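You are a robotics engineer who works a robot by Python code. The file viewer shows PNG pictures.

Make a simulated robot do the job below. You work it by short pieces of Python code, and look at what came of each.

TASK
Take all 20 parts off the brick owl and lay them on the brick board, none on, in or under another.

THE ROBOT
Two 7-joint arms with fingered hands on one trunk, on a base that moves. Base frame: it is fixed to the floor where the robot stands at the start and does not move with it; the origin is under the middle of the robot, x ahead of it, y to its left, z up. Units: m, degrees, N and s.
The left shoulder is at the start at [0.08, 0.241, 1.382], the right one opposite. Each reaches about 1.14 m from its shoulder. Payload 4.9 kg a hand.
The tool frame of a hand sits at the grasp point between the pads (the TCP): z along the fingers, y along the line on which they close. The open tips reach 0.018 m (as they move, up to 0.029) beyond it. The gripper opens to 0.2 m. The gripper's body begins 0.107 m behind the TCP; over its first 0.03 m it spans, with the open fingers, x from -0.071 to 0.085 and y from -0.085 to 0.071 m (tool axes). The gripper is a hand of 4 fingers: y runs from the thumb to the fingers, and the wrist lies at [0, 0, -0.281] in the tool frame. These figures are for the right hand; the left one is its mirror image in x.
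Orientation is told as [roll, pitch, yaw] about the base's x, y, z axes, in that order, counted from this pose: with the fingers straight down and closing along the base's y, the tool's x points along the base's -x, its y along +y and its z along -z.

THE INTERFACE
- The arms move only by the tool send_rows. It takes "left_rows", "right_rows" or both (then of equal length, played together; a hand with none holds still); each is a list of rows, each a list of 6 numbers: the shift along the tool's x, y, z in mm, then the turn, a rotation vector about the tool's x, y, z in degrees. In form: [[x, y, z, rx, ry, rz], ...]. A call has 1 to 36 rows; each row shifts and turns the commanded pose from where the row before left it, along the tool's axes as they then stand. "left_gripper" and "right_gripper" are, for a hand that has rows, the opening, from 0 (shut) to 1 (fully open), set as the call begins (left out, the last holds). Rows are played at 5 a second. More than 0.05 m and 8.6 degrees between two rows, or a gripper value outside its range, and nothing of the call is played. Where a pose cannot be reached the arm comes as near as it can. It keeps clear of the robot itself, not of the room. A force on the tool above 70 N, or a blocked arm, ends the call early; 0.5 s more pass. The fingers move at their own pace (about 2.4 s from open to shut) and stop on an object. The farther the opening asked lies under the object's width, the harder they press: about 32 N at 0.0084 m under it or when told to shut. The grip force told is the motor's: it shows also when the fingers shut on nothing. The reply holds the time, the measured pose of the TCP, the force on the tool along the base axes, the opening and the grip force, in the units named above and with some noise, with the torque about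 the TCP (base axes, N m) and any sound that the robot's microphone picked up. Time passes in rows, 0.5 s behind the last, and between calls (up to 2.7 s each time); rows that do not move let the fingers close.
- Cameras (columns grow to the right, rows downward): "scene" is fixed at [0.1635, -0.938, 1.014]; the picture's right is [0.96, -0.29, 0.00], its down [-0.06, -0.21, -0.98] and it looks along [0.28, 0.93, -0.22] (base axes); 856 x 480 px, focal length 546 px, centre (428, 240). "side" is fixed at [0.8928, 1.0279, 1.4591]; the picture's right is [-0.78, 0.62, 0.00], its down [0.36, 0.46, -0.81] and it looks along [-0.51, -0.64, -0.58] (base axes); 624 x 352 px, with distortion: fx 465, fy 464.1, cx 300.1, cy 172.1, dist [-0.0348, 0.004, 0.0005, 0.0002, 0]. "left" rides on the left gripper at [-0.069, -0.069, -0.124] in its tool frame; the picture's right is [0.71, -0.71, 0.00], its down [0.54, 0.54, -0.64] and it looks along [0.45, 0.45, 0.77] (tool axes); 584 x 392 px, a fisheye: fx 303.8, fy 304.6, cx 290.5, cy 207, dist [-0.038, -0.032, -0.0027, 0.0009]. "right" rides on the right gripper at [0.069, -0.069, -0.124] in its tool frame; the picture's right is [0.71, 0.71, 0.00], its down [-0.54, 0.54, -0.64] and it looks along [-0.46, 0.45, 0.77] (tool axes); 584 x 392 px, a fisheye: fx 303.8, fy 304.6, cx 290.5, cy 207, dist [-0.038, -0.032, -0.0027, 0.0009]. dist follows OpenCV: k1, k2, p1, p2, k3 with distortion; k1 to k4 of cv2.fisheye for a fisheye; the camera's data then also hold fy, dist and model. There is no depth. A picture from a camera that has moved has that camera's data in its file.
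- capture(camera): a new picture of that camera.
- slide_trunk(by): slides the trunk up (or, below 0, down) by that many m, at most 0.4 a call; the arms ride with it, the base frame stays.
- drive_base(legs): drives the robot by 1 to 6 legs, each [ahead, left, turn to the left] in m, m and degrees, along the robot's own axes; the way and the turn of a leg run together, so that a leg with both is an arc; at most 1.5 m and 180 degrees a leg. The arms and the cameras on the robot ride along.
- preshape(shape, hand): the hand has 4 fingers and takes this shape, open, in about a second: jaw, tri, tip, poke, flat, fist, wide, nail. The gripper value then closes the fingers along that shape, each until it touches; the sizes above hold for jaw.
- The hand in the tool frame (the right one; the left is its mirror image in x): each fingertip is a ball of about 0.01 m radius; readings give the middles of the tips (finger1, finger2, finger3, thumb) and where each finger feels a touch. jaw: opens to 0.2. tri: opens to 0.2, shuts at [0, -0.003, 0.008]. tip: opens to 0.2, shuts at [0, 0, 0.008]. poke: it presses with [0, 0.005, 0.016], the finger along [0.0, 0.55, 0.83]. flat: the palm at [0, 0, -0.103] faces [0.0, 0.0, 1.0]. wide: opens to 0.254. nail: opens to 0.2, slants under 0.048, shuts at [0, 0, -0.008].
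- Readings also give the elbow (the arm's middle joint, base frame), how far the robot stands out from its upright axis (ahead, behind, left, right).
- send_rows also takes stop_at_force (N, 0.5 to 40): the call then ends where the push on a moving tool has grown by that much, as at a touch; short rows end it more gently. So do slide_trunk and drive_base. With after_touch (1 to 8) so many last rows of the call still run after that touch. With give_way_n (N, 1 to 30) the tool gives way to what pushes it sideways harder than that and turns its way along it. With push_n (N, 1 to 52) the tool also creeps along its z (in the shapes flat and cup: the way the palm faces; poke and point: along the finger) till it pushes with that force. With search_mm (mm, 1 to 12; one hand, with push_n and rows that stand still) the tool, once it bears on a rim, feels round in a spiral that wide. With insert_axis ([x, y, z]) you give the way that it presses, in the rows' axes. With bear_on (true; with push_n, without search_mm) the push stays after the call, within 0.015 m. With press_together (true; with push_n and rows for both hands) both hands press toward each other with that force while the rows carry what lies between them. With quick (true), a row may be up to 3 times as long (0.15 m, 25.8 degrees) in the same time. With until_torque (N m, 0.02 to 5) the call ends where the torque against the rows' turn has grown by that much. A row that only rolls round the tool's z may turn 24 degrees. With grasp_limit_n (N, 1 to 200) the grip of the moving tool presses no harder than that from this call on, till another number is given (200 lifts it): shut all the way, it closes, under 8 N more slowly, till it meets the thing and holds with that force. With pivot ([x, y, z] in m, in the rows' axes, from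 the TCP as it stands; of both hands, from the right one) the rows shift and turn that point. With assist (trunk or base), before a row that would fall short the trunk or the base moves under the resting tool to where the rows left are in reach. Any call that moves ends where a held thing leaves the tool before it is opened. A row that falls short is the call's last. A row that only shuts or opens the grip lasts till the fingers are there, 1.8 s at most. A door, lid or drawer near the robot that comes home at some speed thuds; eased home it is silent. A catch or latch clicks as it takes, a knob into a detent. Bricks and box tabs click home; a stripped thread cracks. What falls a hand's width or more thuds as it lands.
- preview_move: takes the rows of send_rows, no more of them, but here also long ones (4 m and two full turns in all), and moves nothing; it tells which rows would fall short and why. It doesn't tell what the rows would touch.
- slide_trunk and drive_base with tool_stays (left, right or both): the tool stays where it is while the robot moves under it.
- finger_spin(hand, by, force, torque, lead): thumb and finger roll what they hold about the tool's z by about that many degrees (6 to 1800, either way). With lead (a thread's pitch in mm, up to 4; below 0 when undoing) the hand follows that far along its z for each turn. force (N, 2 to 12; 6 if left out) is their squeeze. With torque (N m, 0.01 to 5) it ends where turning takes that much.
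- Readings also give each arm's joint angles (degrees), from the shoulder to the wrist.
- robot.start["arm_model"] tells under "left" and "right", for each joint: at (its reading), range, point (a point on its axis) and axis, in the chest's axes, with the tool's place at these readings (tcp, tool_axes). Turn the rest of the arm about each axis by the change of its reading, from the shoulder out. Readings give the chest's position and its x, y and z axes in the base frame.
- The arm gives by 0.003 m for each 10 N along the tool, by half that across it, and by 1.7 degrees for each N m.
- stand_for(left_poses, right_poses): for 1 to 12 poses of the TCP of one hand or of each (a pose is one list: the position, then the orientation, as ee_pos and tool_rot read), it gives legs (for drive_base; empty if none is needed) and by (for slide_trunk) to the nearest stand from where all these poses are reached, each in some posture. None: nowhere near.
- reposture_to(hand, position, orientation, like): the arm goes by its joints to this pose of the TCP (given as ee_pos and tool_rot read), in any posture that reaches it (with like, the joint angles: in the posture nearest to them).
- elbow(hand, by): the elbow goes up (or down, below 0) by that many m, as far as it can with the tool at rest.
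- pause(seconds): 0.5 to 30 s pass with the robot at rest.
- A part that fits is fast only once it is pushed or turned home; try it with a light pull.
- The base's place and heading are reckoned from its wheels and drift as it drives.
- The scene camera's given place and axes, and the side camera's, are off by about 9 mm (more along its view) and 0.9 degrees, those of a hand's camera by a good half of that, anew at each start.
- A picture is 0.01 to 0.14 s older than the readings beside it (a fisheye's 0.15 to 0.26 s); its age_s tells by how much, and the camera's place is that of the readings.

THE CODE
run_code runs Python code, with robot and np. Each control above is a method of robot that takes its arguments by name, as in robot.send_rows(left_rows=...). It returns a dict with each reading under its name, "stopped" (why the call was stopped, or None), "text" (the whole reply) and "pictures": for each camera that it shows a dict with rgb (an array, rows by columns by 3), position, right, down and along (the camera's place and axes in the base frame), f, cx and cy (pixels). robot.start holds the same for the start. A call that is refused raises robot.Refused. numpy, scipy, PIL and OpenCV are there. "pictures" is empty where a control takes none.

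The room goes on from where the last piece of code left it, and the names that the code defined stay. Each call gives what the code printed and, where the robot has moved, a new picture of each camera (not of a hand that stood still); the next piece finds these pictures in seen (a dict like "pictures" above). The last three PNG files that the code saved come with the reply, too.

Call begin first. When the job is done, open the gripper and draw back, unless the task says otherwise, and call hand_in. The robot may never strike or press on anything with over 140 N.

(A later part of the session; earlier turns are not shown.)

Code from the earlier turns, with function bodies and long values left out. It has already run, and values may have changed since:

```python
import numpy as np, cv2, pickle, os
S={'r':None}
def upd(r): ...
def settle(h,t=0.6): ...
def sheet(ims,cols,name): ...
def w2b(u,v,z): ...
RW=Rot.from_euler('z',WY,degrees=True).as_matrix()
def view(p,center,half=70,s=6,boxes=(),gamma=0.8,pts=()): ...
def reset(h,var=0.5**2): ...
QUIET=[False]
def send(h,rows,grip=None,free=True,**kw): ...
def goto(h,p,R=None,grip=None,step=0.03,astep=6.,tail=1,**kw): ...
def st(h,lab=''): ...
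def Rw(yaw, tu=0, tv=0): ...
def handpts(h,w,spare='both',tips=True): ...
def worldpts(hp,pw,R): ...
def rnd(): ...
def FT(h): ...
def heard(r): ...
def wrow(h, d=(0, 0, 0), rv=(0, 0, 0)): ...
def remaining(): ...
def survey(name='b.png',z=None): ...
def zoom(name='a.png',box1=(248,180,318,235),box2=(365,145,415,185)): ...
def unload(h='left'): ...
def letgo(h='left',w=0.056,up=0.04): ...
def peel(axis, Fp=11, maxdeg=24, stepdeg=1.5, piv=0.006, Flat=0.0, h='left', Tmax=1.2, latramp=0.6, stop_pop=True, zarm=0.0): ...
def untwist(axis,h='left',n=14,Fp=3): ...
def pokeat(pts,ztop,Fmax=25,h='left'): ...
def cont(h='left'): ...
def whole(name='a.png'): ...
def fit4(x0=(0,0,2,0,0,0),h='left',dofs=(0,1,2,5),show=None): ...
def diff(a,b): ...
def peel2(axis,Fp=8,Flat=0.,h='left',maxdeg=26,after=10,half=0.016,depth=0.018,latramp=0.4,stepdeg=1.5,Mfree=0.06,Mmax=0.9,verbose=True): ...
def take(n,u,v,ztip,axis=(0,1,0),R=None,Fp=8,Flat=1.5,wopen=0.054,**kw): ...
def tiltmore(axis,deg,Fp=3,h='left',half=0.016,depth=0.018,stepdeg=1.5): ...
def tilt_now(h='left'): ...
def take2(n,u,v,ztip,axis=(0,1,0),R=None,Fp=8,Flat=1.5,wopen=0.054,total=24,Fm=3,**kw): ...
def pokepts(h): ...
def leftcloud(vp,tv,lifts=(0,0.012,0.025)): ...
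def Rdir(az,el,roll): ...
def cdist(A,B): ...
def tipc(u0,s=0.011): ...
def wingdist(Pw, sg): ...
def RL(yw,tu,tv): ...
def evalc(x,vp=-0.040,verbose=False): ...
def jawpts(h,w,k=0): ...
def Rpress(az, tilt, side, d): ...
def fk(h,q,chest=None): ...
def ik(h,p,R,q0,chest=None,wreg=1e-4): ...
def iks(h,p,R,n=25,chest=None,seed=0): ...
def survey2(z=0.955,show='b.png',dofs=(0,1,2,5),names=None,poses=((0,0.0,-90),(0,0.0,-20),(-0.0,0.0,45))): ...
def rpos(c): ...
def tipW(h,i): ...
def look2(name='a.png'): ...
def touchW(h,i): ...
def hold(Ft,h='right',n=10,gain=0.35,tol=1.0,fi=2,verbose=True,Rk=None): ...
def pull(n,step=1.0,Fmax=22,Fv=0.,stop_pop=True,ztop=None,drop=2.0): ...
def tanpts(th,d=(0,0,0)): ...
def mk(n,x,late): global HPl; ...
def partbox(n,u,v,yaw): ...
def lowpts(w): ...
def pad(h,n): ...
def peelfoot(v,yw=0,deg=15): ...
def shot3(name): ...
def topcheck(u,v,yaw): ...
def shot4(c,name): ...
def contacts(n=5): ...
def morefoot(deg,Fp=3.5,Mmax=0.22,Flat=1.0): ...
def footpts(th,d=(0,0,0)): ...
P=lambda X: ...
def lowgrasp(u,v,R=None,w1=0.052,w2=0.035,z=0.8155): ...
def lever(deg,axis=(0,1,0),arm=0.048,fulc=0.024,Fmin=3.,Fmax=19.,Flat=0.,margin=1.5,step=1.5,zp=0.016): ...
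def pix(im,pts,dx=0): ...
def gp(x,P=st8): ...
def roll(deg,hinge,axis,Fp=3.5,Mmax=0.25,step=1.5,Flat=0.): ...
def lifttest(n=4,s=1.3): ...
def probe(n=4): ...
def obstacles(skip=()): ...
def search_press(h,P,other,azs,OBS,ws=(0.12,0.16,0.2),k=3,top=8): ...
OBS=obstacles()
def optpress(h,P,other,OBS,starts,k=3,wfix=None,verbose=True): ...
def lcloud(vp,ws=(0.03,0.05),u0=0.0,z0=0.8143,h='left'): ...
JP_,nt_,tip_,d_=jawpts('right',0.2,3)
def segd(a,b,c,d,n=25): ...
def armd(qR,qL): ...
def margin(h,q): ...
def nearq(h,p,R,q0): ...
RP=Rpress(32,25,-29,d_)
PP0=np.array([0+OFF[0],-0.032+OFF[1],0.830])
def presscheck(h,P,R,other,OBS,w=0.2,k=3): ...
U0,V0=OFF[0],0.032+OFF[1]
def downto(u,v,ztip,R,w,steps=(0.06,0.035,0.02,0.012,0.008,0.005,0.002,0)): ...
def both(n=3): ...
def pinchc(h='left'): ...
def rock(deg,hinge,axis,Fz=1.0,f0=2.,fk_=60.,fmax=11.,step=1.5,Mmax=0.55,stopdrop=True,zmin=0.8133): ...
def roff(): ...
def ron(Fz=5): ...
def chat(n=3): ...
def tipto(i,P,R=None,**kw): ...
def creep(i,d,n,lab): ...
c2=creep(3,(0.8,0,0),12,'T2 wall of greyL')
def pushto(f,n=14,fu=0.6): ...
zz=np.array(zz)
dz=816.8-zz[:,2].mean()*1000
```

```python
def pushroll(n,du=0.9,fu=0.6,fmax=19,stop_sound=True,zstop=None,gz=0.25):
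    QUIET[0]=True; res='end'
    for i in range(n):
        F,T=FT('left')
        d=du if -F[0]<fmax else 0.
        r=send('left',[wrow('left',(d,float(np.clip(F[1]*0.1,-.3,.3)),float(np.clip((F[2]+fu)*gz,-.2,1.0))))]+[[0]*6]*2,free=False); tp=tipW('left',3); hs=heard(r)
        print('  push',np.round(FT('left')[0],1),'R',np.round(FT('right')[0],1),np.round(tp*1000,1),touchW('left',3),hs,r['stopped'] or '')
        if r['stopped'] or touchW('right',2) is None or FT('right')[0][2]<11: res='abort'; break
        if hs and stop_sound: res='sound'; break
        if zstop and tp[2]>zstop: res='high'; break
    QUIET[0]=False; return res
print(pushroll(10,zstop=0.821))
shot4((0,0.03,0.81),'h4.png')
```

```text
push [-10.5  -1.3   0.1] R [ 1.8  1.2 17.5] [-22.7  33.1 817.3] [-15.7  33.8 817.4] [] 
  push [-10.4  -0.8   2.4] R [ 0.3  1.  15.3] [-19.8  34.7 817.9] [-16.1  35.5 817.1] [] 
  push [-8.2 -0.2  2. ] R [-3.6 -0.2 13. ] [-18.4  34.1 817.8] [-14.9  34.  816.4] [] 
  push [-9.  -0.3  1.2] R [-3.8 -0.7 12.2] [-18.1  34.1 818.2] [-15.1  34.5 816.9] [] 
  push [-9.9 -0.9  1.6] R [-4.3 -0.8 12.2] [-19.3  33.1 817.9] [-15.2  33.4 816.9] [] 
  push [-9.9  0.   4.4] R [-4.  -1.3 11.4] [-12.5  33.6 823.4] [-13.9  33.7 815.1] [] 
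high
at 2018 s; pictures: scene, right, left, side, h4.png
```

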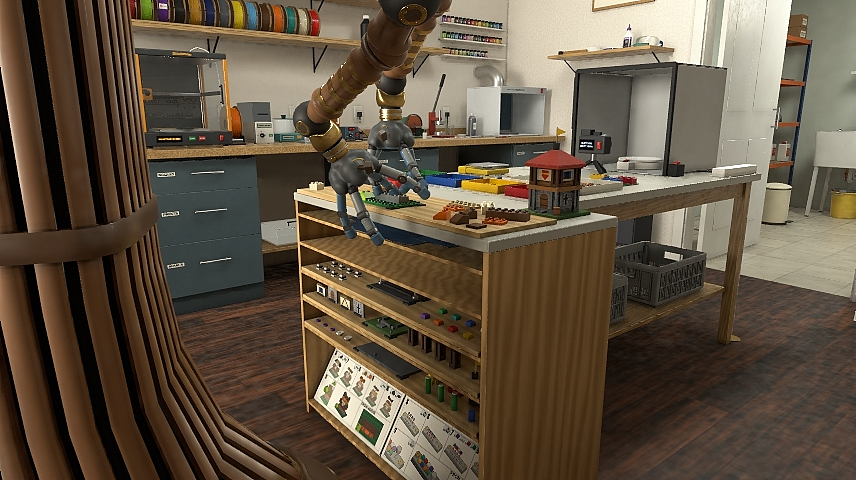

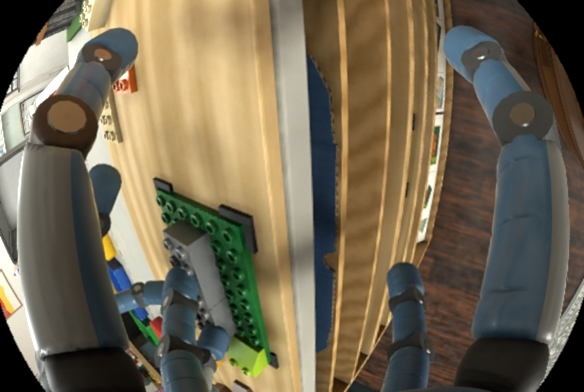

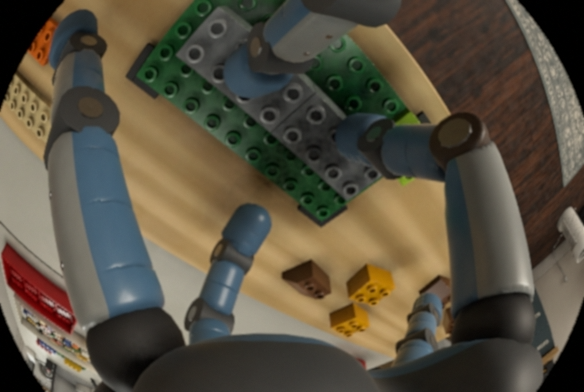

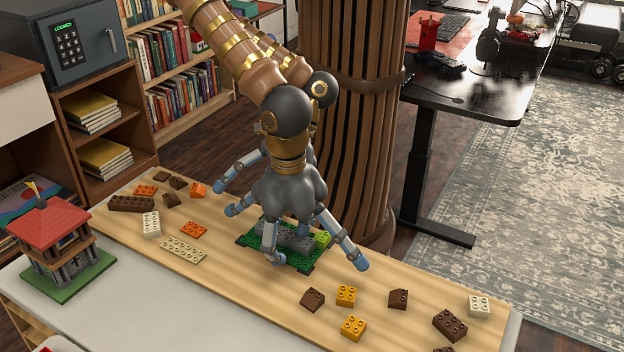

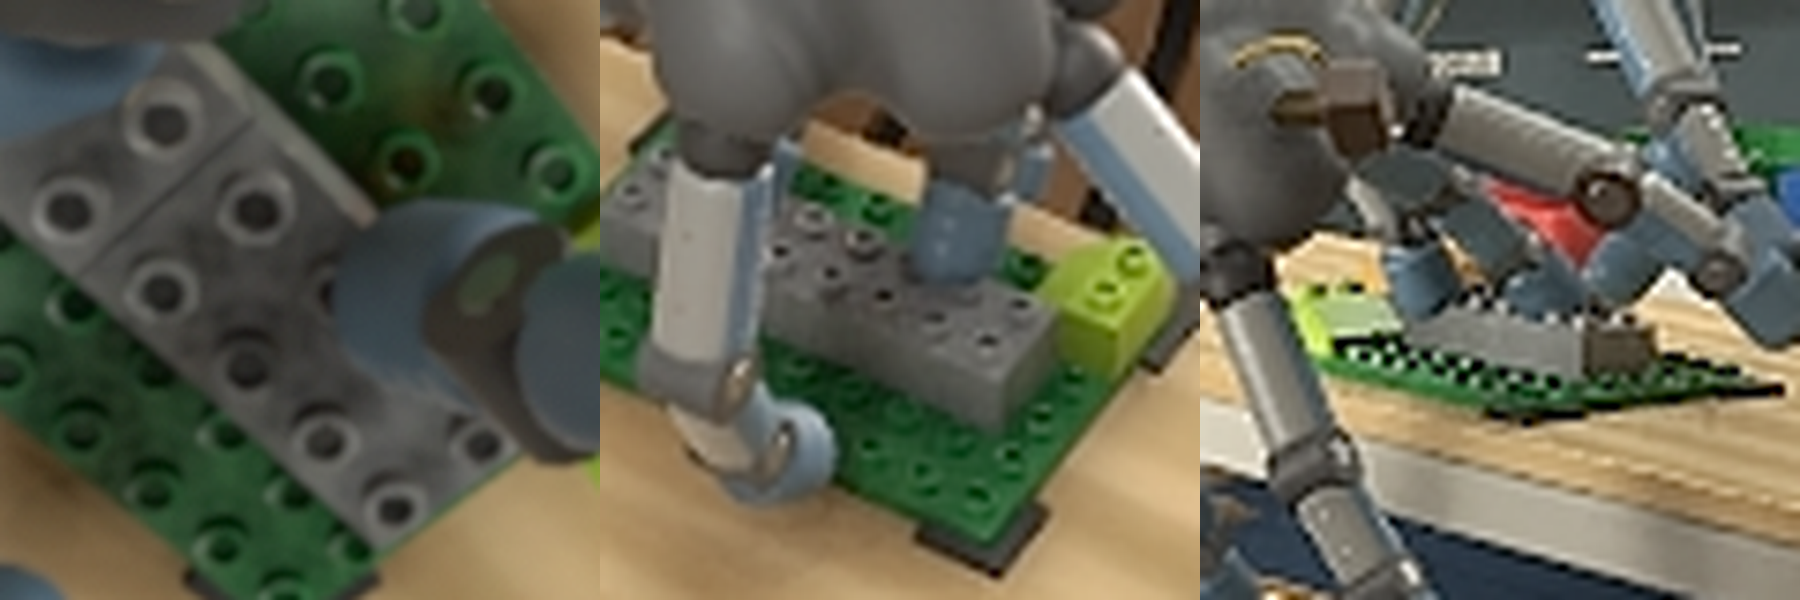

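```python
send('left',[wrow('left',(-2.5,0,0.8))]*7+[[0]*6],free=False); st('left'); send('left',[wrow('left',(0,0,4))]*6); roff()
def lcloud2(vp,h='left',ws=(0.02,0.05),z0=0.8158):
    o=[]
    for w in ws:
        hp=np.vstack([handpts(h,w),[[0,0,-.281,.06]]])
        for dz in (0,0.012,0.04): o.append(worldpts(hp,np.array([0,vp,z0+0.008+dz]),Rw(-90)))
    return np.vstack(o)
LCE=lcloud2(0.012)[::2]
for P_ in ([0,-0.030,0.826],[0,-0.046,0.826],[0,-0.014,0.826]): optpress('right',P_,LCE,OBS,[(40,24,-28,.195),(20,15,-35,.195),(55,10,-40,.195)])
print(presscheck('right',PP0,RP,LCE,OBS))
shot4((0,0.0,0.81),'h5.png')
```

```text
t=2020.3 cmd=[ 10.4  33.7 833.6] W=[ 10.2  32.9 833.8] rpy=[  0.1   0.1 -89.6] F=[ 0.1  0.7 -0.6] T=[0.02 0.   0.01] w=61.0 g=0.1 touch=None
right off [  1.2 -31.  840.7] [ 0.1 -0.   0. ]
  P [  0. -30. 826.] [ 21.3  21.3  21.3  39.2  29.1 -26.8 200. ]
  P [  0. -30. 826.] [ 21.1  21.1  21.2  38.1  30.1 -27.6 200. ]
  P [  0. -46. 826.] [ 24.2  24.2  24.2  35.4  28.4 -27.7 200. ]
  P [  0. -46. 826.] [ 23.5  23.5  23.5  28.9  28.3 -27.3 200. ]
  P [  0. -14. 826.] [  8.4   8.4   8.5  47.5  27.9 -20.  200. ]
  P [  0. -14. 826.] [  8.4   8.4   8.4  47.4  28.  -20.1 200. ]
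(np.float64(8.1), np.float64(27.2))
at 2032 s; pictures: scene, right, left, side, h5.png
```

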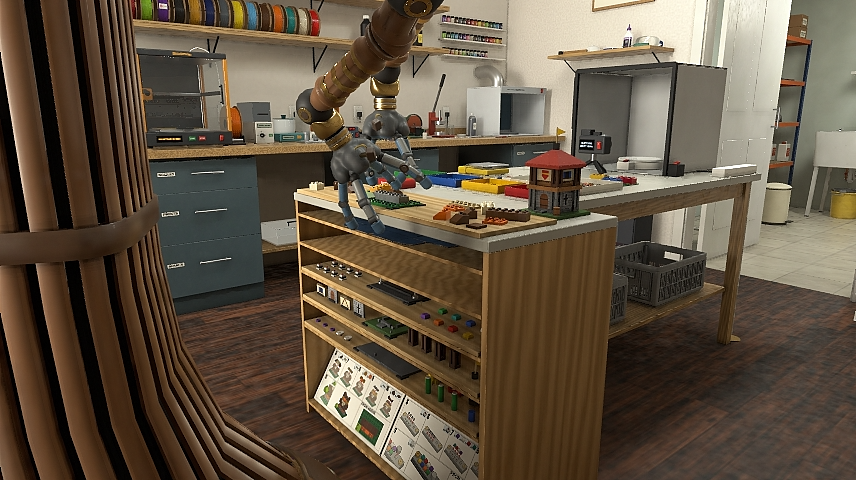

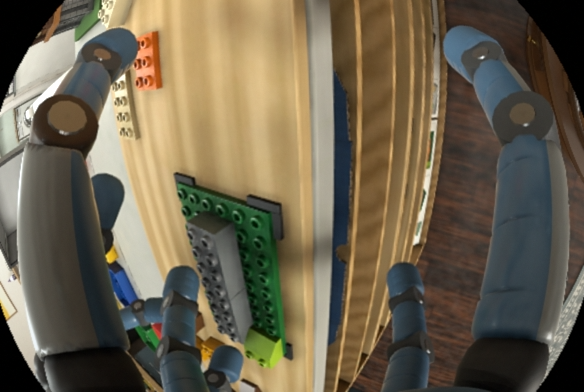

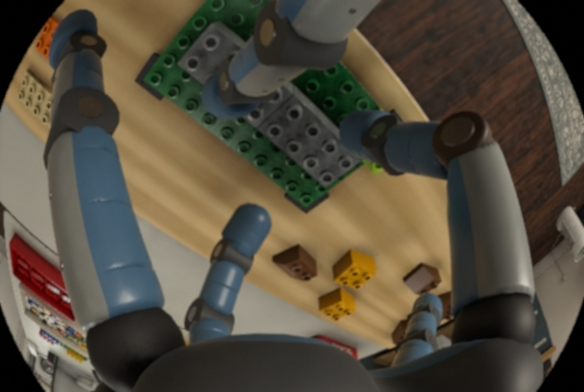

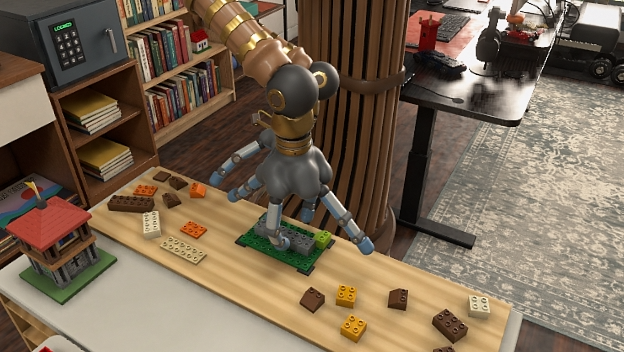

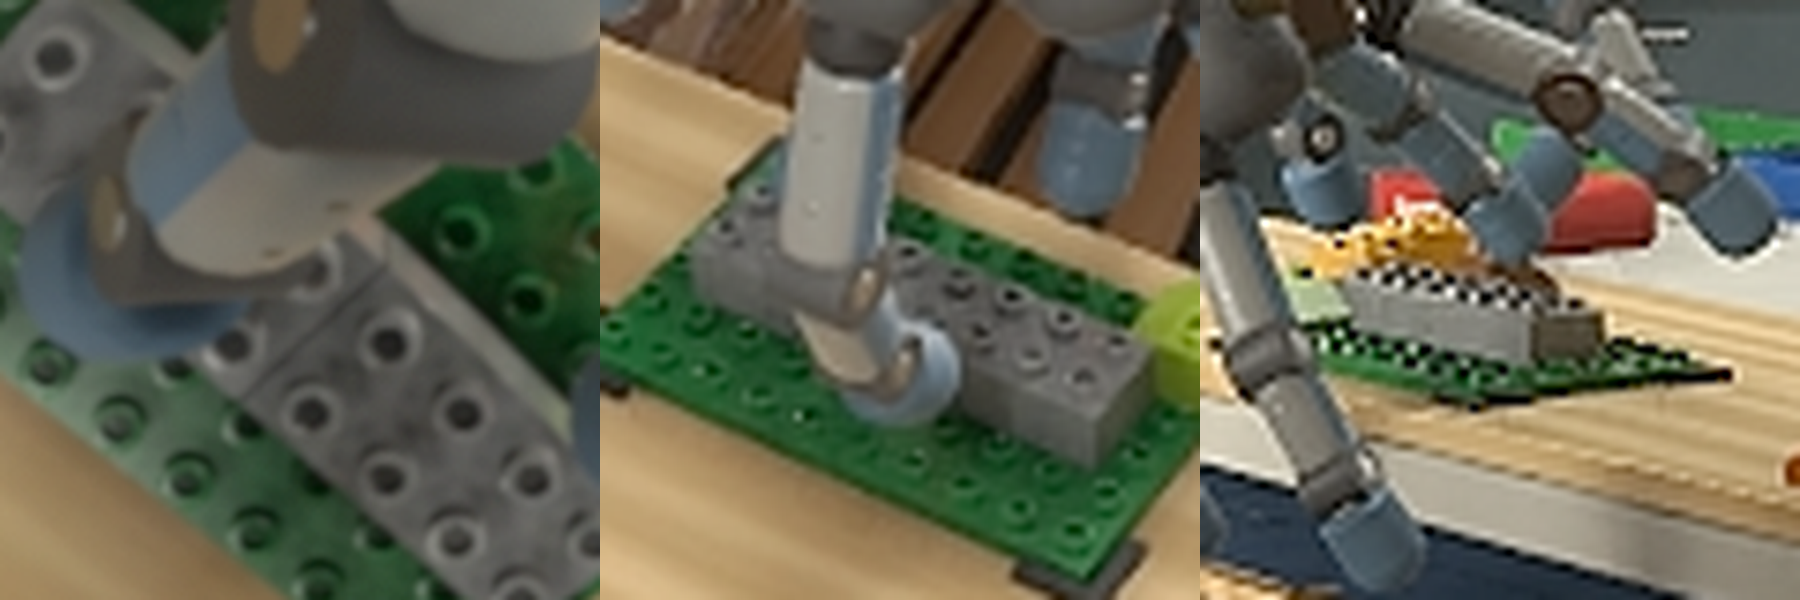

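```python
def avgtip(n=4):
    o=[]
    for i in range(n): send('left',[wrow('left',(0,0.4*(-1)**i,0))]+[[0]*6],free=False); o.append((tipW('left',1)+tipW('left',3))/2)
    return np.mean(o,0)
def settip(P,n=4):
    QUIET[0]=True; a=avgtip(n); d=(np.array(P)-a)*1000; send('left',[wrow('left',d)]+[[0]*6],free=False); QUIET[0]=False; print('settip corr',np.round(d,1))
RP=Rpress(38,29,-27,d_); print(presscheck('right',PP0,RP,LCE,OBS))
goto('right',rpos(PP0+[0,0,0.012]),RP,step=0.005,astep=2,stop_at_force=3)
goto('left',w2b(0.0005,0.013,0.852),Rw(-90),grip=0.22,step=0.008,stop_at_force=3)
ron(5)
ok=downto(0.0005,0.013,0.8185,Rw(-90),0.044,steps=(0.015,0.008,0.004,0))
settip((0.0005,0.013,0.8161)); both(1)
send('left',[[0]*6]*6,grip=0.0,grasp_limit_n=6,free=False); probe(2); both(2)
```

```text
(np.float64(18.9), np.float64(24.8))
right on [0.6 0.2 5.4] [ -0.6 -29.2 827.7]
at t=2048.5 cmd=[  0.5  13.  826.6] W=[  0.8  13.2 827.2] rpy=[  0.1  -0.2 -90.1] F=[0.2 0.3 0.2] T=[ 0.02 -0.01  0.01] w=43.8 g=0.0 touch=None
settip corr [ 0.7 -0.6 -2.2]
  R [1.1 0.2 5.4] [1.6 0.2 5.6] [ 0.42 -0.31 -0.02] [ -0.4 -30.3 827.5] [  0.5 -25.5 821.6] | L [ 0.1 -0.4 -0.1] [0.5 0.1 0. ] [-0.01 -0.03  0.02] [-30.5  12.1 814.8] None None
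   w 27.9 g 5.7 gap 26.3 tipz [7.5 7.8] F [-2.   0.   0.3] T [0.   0.03 0.02] [None, array([ 17.3,  13. , 814.7]), None, array([-14.8,  12. , 814.4])] []
   w 27.9 g 5.6 gap 26.3 tipz [7.5 7.8] F [-2.3 -0.3  0.1] T [-0.03  0.04 -0.03] [None, array([ 17. ,  13.2, 814. ]), None, array([-14.9,  12.1, 814.3])] []
  R [ 0.2 -0.1  4.8] [ 0.5 -0.6  4.4] [ 0.49 -0.37 -0.05] [ -0.3 -30.6 827.5] [ -0.2 -25.5 821.1] | L [-1.6  0.2 -0.1] [-1.6  0.2 -0.3] [ 0.02  0.03 -0.01] [-20.9  12.5 814.4] [-14.9  12.6 813.7] [ 17.4  12.6 814.4]
  R [1.  0.5 5.4] [1.7 1.  5.4] [ 0.42 -0.31 -0.04] [ -0.1 -30.5 827.5] [  0.8 -23.4 821.5] | L [-2.3  0.   0.1] [-1.9  0.3  0.3] [-0.02  0.06  0.01] [-20.9  12.6 814.4] [-15.   12.4 814.5] [ 17.5  12.7 813.2]
at 2057 s; pictures: scene, right, left, side
```

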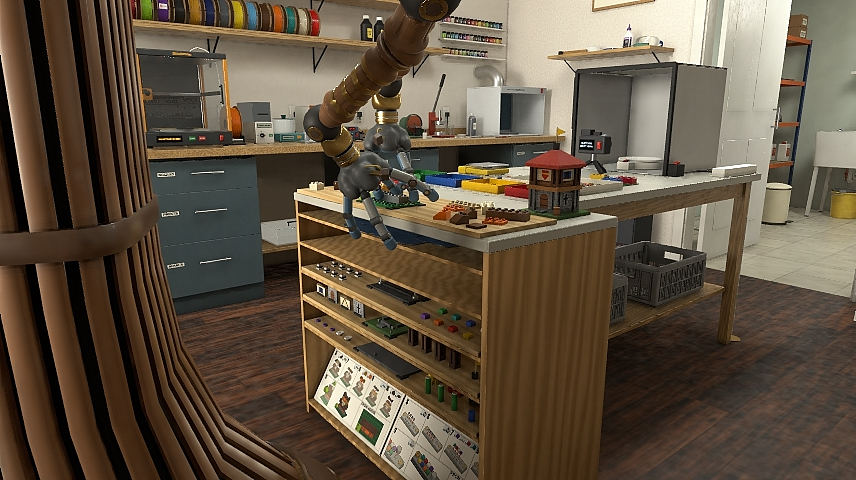

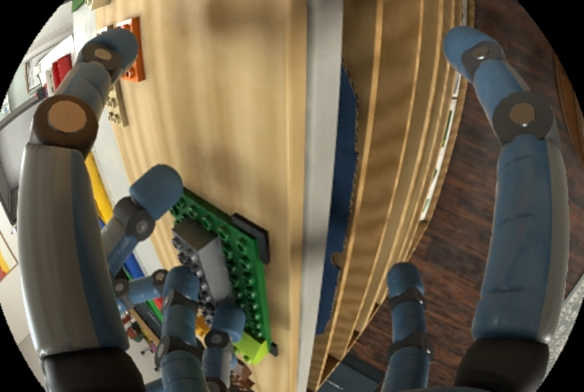

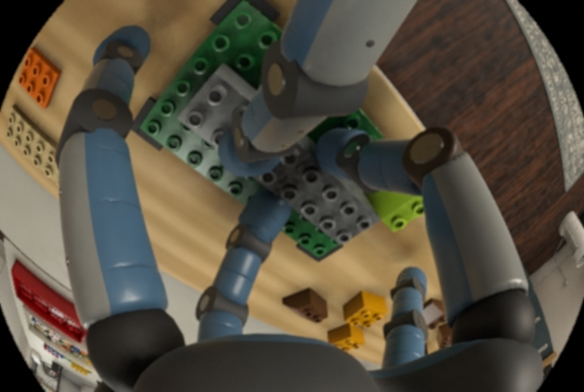

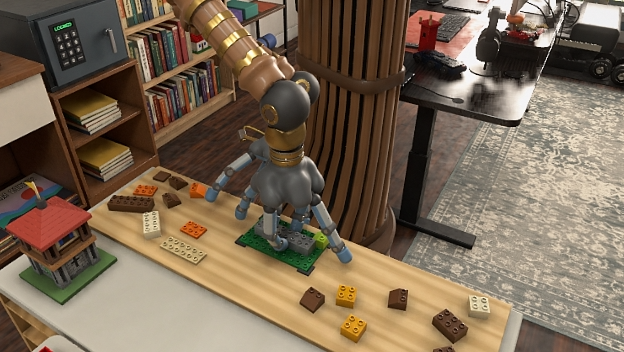

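```python
send('left',[wrow('left',(-0.7,0,0.5))]+[[0]*6],free=False)
send('left',[[0]*6]*3,grip=0.0,grasp_limit_n=16,free=False); probe(1)
hold((0,0,14),verbose=False); both(1)
send('left',[wrow('left',(0,0,0.6))]+[[0]*6],free=False)
send('left',[[0]*6]*3,grip=0.0,grasp_limit_n=200,free=False); probe(1)
hold((0,0,24),verbose=False); both(2); probe(1)
```

```text
w 26.1 g 16.2 gap 25.3 tipz [7.5 8.1] F [ 0.1  0.4 -1.4] T [0.   0.   0.02] [None, array([ 14.2,  12.4, 816.6]), None, array([-16.9,  12.3, 815.9])] []
  R [ 0.4  0.2 15. ] [ 0.1 -0.6 15.2] [ 1.23 -1.03  0.03] [ -1.  -30.3 825.8] [  3.8 -23.  821.1] | L [ 0.7  0.3 -1.9] [ 1.2  0.7 -1.9] [0.01 0.02 0.02] [-23.2  12.4 815.9] [-16.5  12.  815.9] [ 14.6  11.6 816.2]
   w 26.1 g 32.5 gap 23.9 tipz [8.9 8.6] F [-0.1  0.5 -5. ] T [0.02 0.09 0.05] [None, array([ 15.5,  12.1, 816.1]), None, array([-16.5,  12.4, 815.8])] []
  R [-2.5 -1.4  3.2] [-4.3 -1.8  5.3] [ 0.61 -0.57  0.32] [ -1.7 -28.2 826.5] None | L [ 0.9 -0.3  8.9] [ 3.7 -1.8 16.3] [ 0.   -0.19  0.  ] [  1.4  12.5 830. ] None None
  R [-2.3 -1.5  3.6] [-4.  -2.4  5.8] [ 0.59 -0.58  0.28] [ -1.3 -28.1 826. ] None | L [3.5 0.4 8.9] [-0.4 -1.8 15.8] [ 0.04 -0.04 -0.02] [  3.9  11.9 832.2] None None
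   w 0.1 g 31.9 gap -21.2 tipz [5.1 0.7] F [ 6.1 -4.3  4.7] T [ 0.05 -0.1  -0.11] [None, None, None, None] ['heard: click']
at 2074 s; pictures: scene, left, side
```

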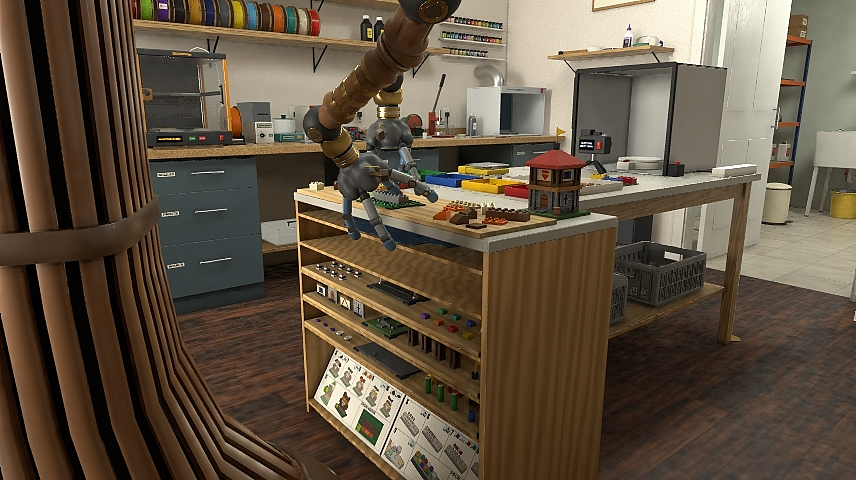

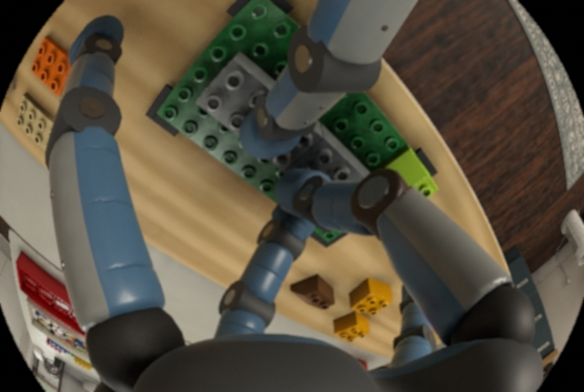

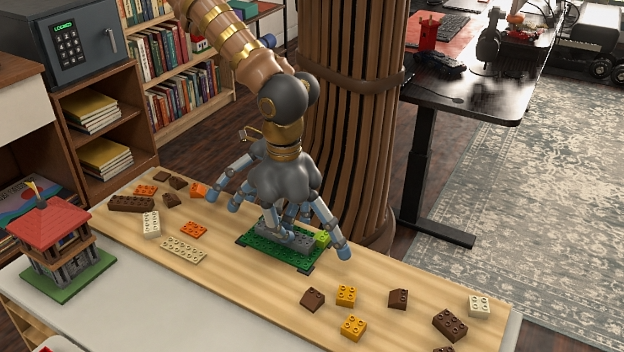

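```python
send('left',[[0]*6]*2,grip=0.23,free=False); send('left',[wrow('left',(0,0,3))]*8+[[0]*6]*2,free=False); st('left',str(heard(S['r']))); roff()
shot4((0,0.0,0.81),'h6.png')
```

```text
[] t=2078.4 cmd=[  0.5  12.4 849.4] W=[  4.4  12.1 857.8] rpy=[  0.7  -0.2 -90.2] F=[-0.  -0.1  0.8] T=[0.01 0.01 0.  ] w=46.3 g=0.0 touch=None
pulling [-0.1737 -0.4688 -1.1   ]
right off [ -0.2 -28.2 838.6] [0.3 0.3 0.1]
at 2083 s; pictures: scene, right, left, side, h6.png
```

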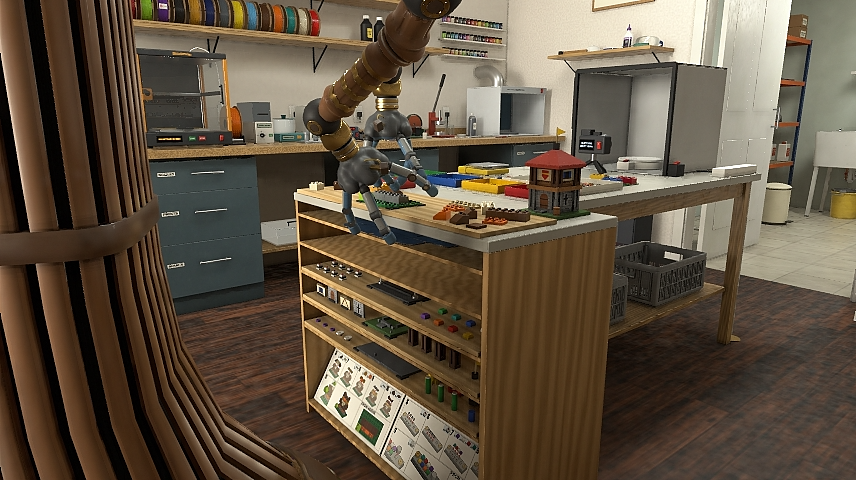

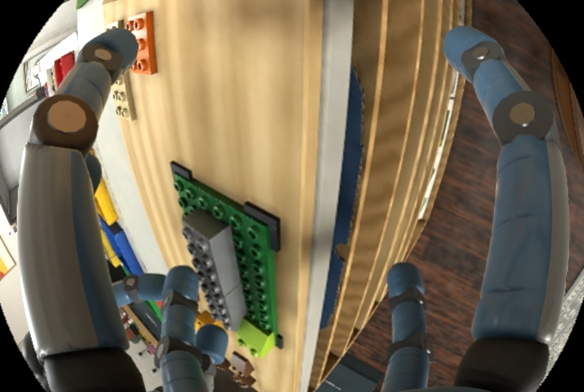

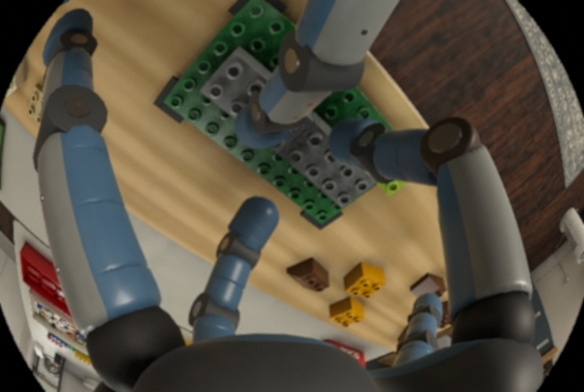

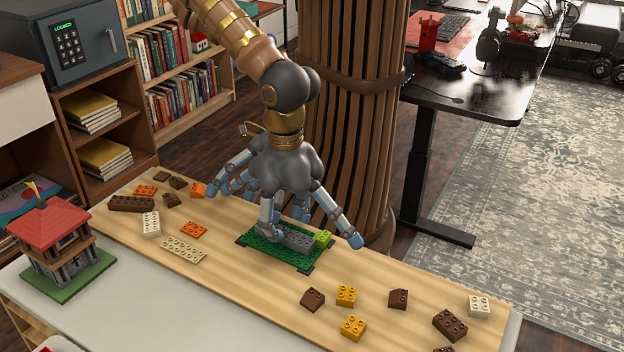

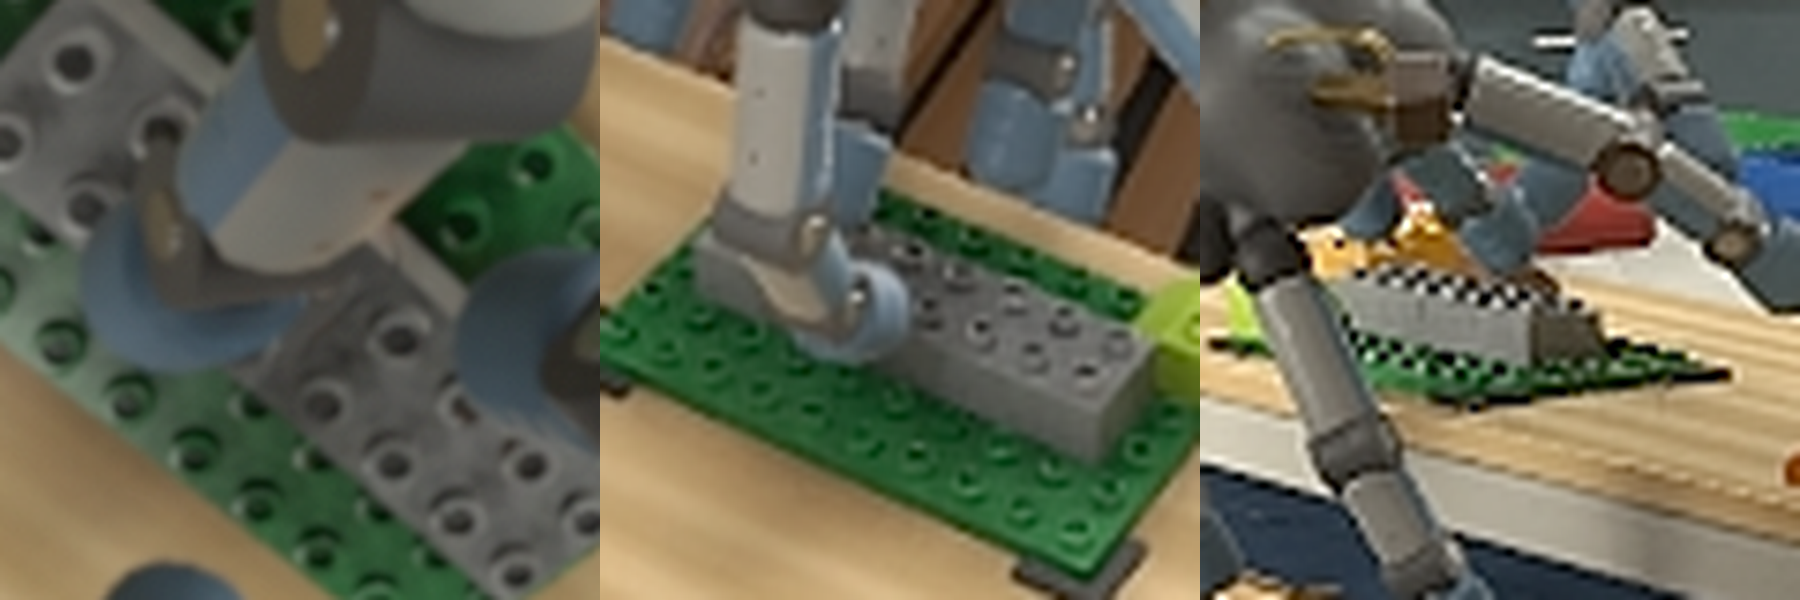

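```python
for a,F in (((32,25,-29),(-5,-1.7,7.4)),((51,16,-30),(-2.4,-1.6,5.4)),((38,29,-27),(-2.4,-1.45,3.4)),((32,25,-29),(-4,-0.8,12.2))):
    M=RW.T@Rpress(*a,d_); print(a,'tool-frame F',np.round(M.T@np.array(F),1),'z axis',np.round(M[:,2],2))
m=robot.start['arm_model']; print(m.keys(), m['left'].keys())
```

```text
(32, 25, -29) tool-frame F [ 1.7 -2.5 -8.6] z axis [ 0.59 -0.15 -0.79]
(51, 16, -30) tool-frame F [ 1.2 -2.  -5.7] z axis [ 0.55 -0.09 -0.83]
(38, 29, -27) tool-frame F [ 0.9 -1.2 -4.1] z axis [ 0.63 -0.01 -0.78]
(32, 25, -29) tool-frame F [ -1.3  -4.7 -11.9] z axis [ 0.59 -0.15 -0.79]
dict_keys(['left', 'right']) dict_keys(['at', 'range', 'point', 'axis', 'slides', 'tcp', 'tool_axes'])
at 2083 s; pictures: none, as the robot has not moved
```

```python
reset('left'); goto('left',w2b(0.03,0.06,0.93),Rw(-90),step=0.015)
ron(4)
def chat2(lab,n=4):
    o=[]
    for i in range(n):
        r=settle('right',0.5+0.037*i); o.append((round(float(FT('right')[1][0]),2),touchW('right',2) is not None))
    print(lab,o,np.round(FT('right')[0],1),np.round(tipW('right',2)[2]*1000,1))
chat2('free')
send('left',[[0]*6]*6,grip=0.0,grasp_limit_n=6,free=False); print(S['r']['left_touch'] if 'left_touch' in S['r'] else None); chat2('tips shut')
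send('left',[[0]*6]*4,grip=0.23,free=False)
upd(robot.preshape(shape='jaw',hand='left')); send('left',[[0]*6]*12,grip=0.0,grasp_limit_n=6,free=False); print(S['r'].get('left_touch')); chat2('jaw shut')
send('left',[[0]*6]*3,grip=0.08,free=False); reset('left')
goto('left',w2b(0.105,0.035,0.93),Rw(-90),step=0.015); print(S['r']['left_fingertips'])
shot4((0.05,0.0,0.81),'h7.png')
```

```text
right on [-0.8 -0.   3.2] [ -2.6 -29.4 825.4]
free [(0.42, False), (0.15, True), (0.17, True), (0.13, True)] [-0.8 -0.3  3.8] 825.5
None
tips shut [(0.44, False), (0.43, False), (0.14, True), (0.18, True)] [-0.5 -0.4  3.4] 825.5
None
jaw shut [(0.45, False), (0.15, True), (0.19, True), (0.15, True)] [-0.8 -0.4  3.2] 825.5
[[-0.0166, -0.0003, 0.0079], [-0.0001, 0.0171, 0.0078], [0.018, -0.0005, 0.0086], [-0.0008, -0.0166, 0.008]]
at 2121 s; pictures: scene, right, left, side, h7.png
```

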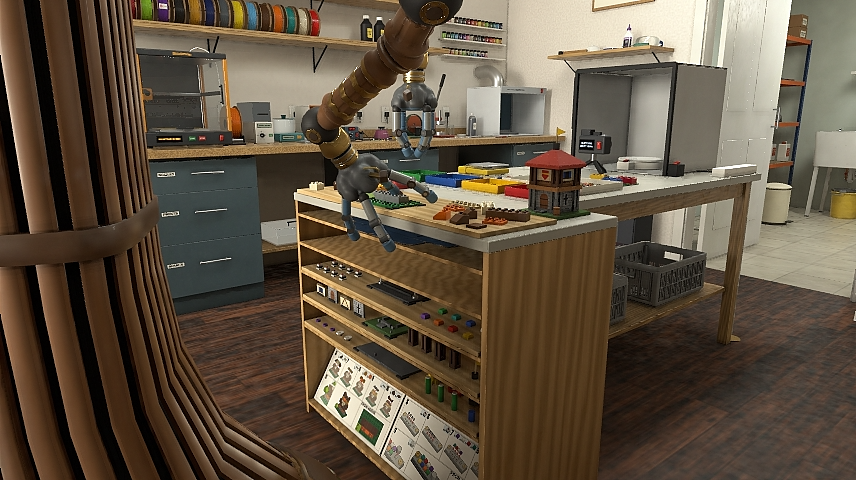

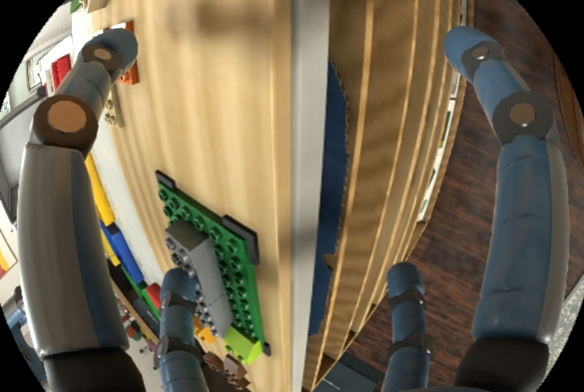

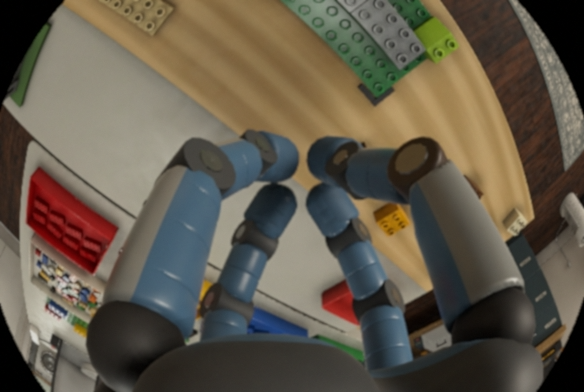

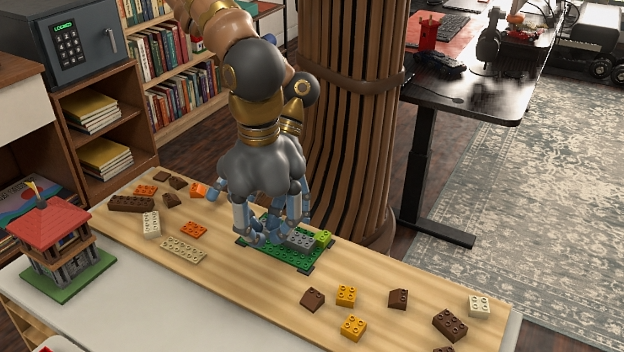

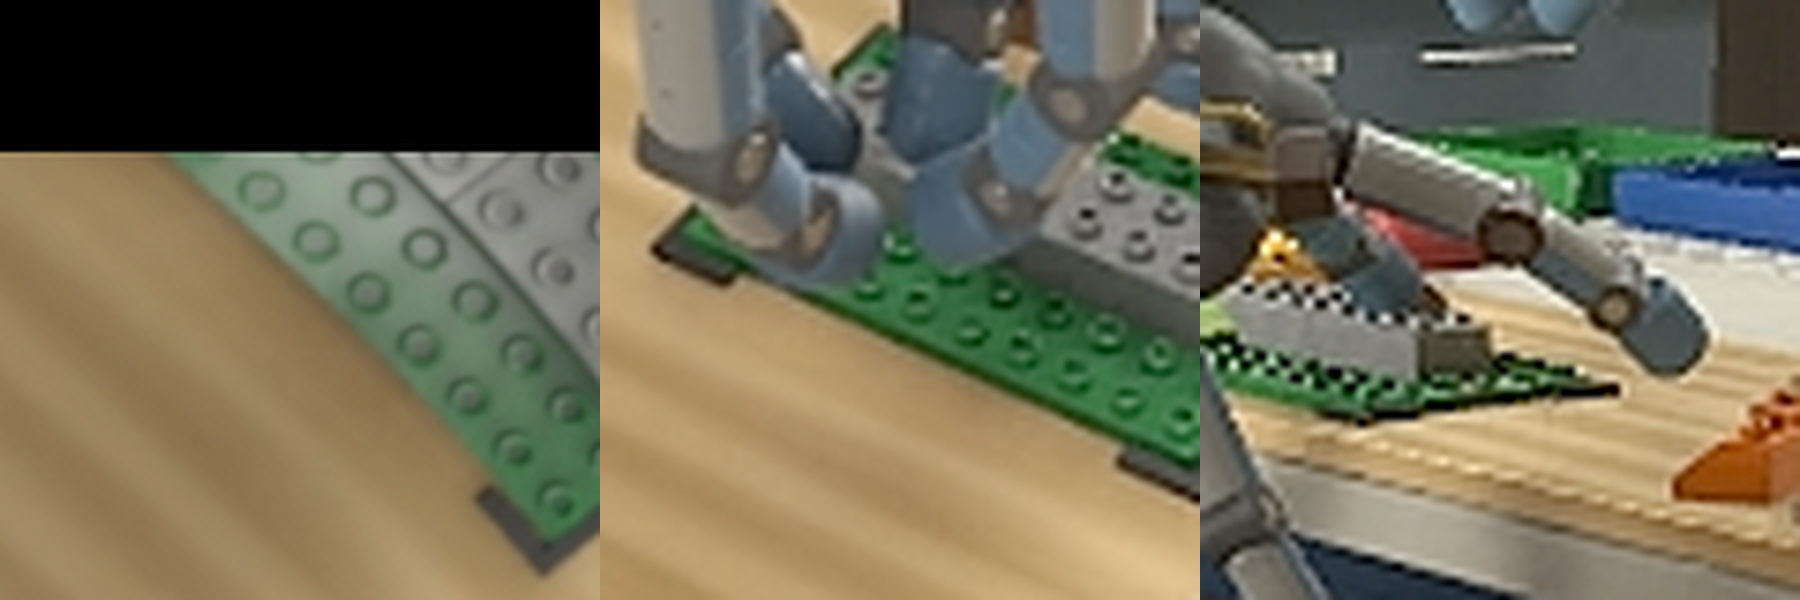

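```python
roff()
goto('right',rpos(PP0+[0,0,0.04]),RP,step=0.008); goto('right',rpos(PP0+[-0.08,-0.10,0.10]),RP,step=0.02)
upd(robot.preshape(shape='tip',hand='left')); send('left',[[0]*6]*3,grip=0.23,grasp_limit_n=200)
print(remaining())
x=survey2(z=0.905,show='i1.png',poses=((0,0.0,-90),(0,0.0,-20),(0,0.0,45)))
```

```text
right off [ -3.6 -31.7 833.3] [-0.2 -0.   0.6]
['greyR', 'greyL', 'lime']
owl [-0.1  -1.1   1.44  0.    0.    0.26]
at 2141 s; pictures: scene, right, left, side
```

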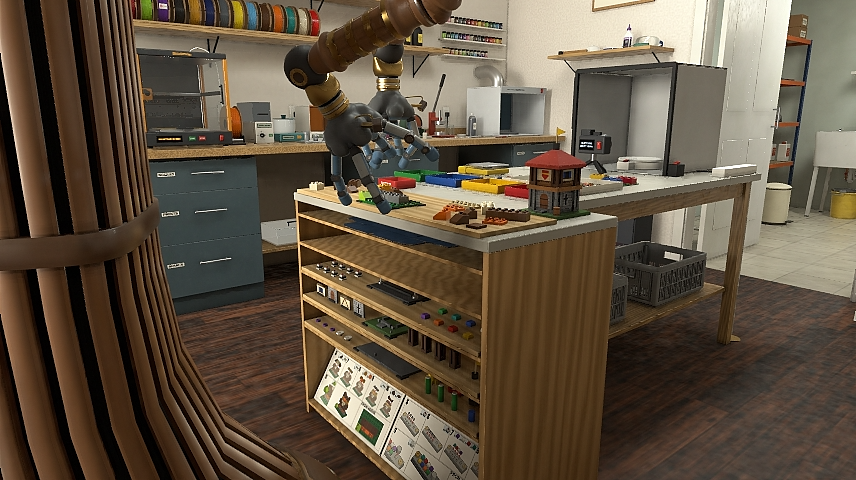

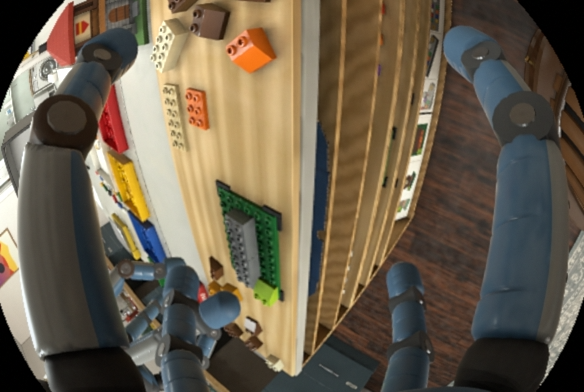

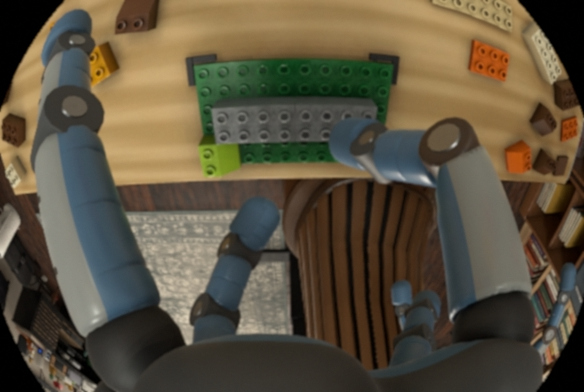

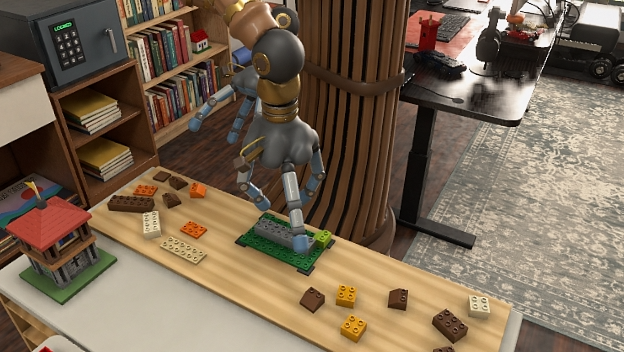

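```python
ims=[view(q,w2b(0,0.0,0.808),125,3.6) for q in S['pics']]
sheet(ims,2,'i2.png')
```

```text
at 2141 s; pictures: i2.png
```

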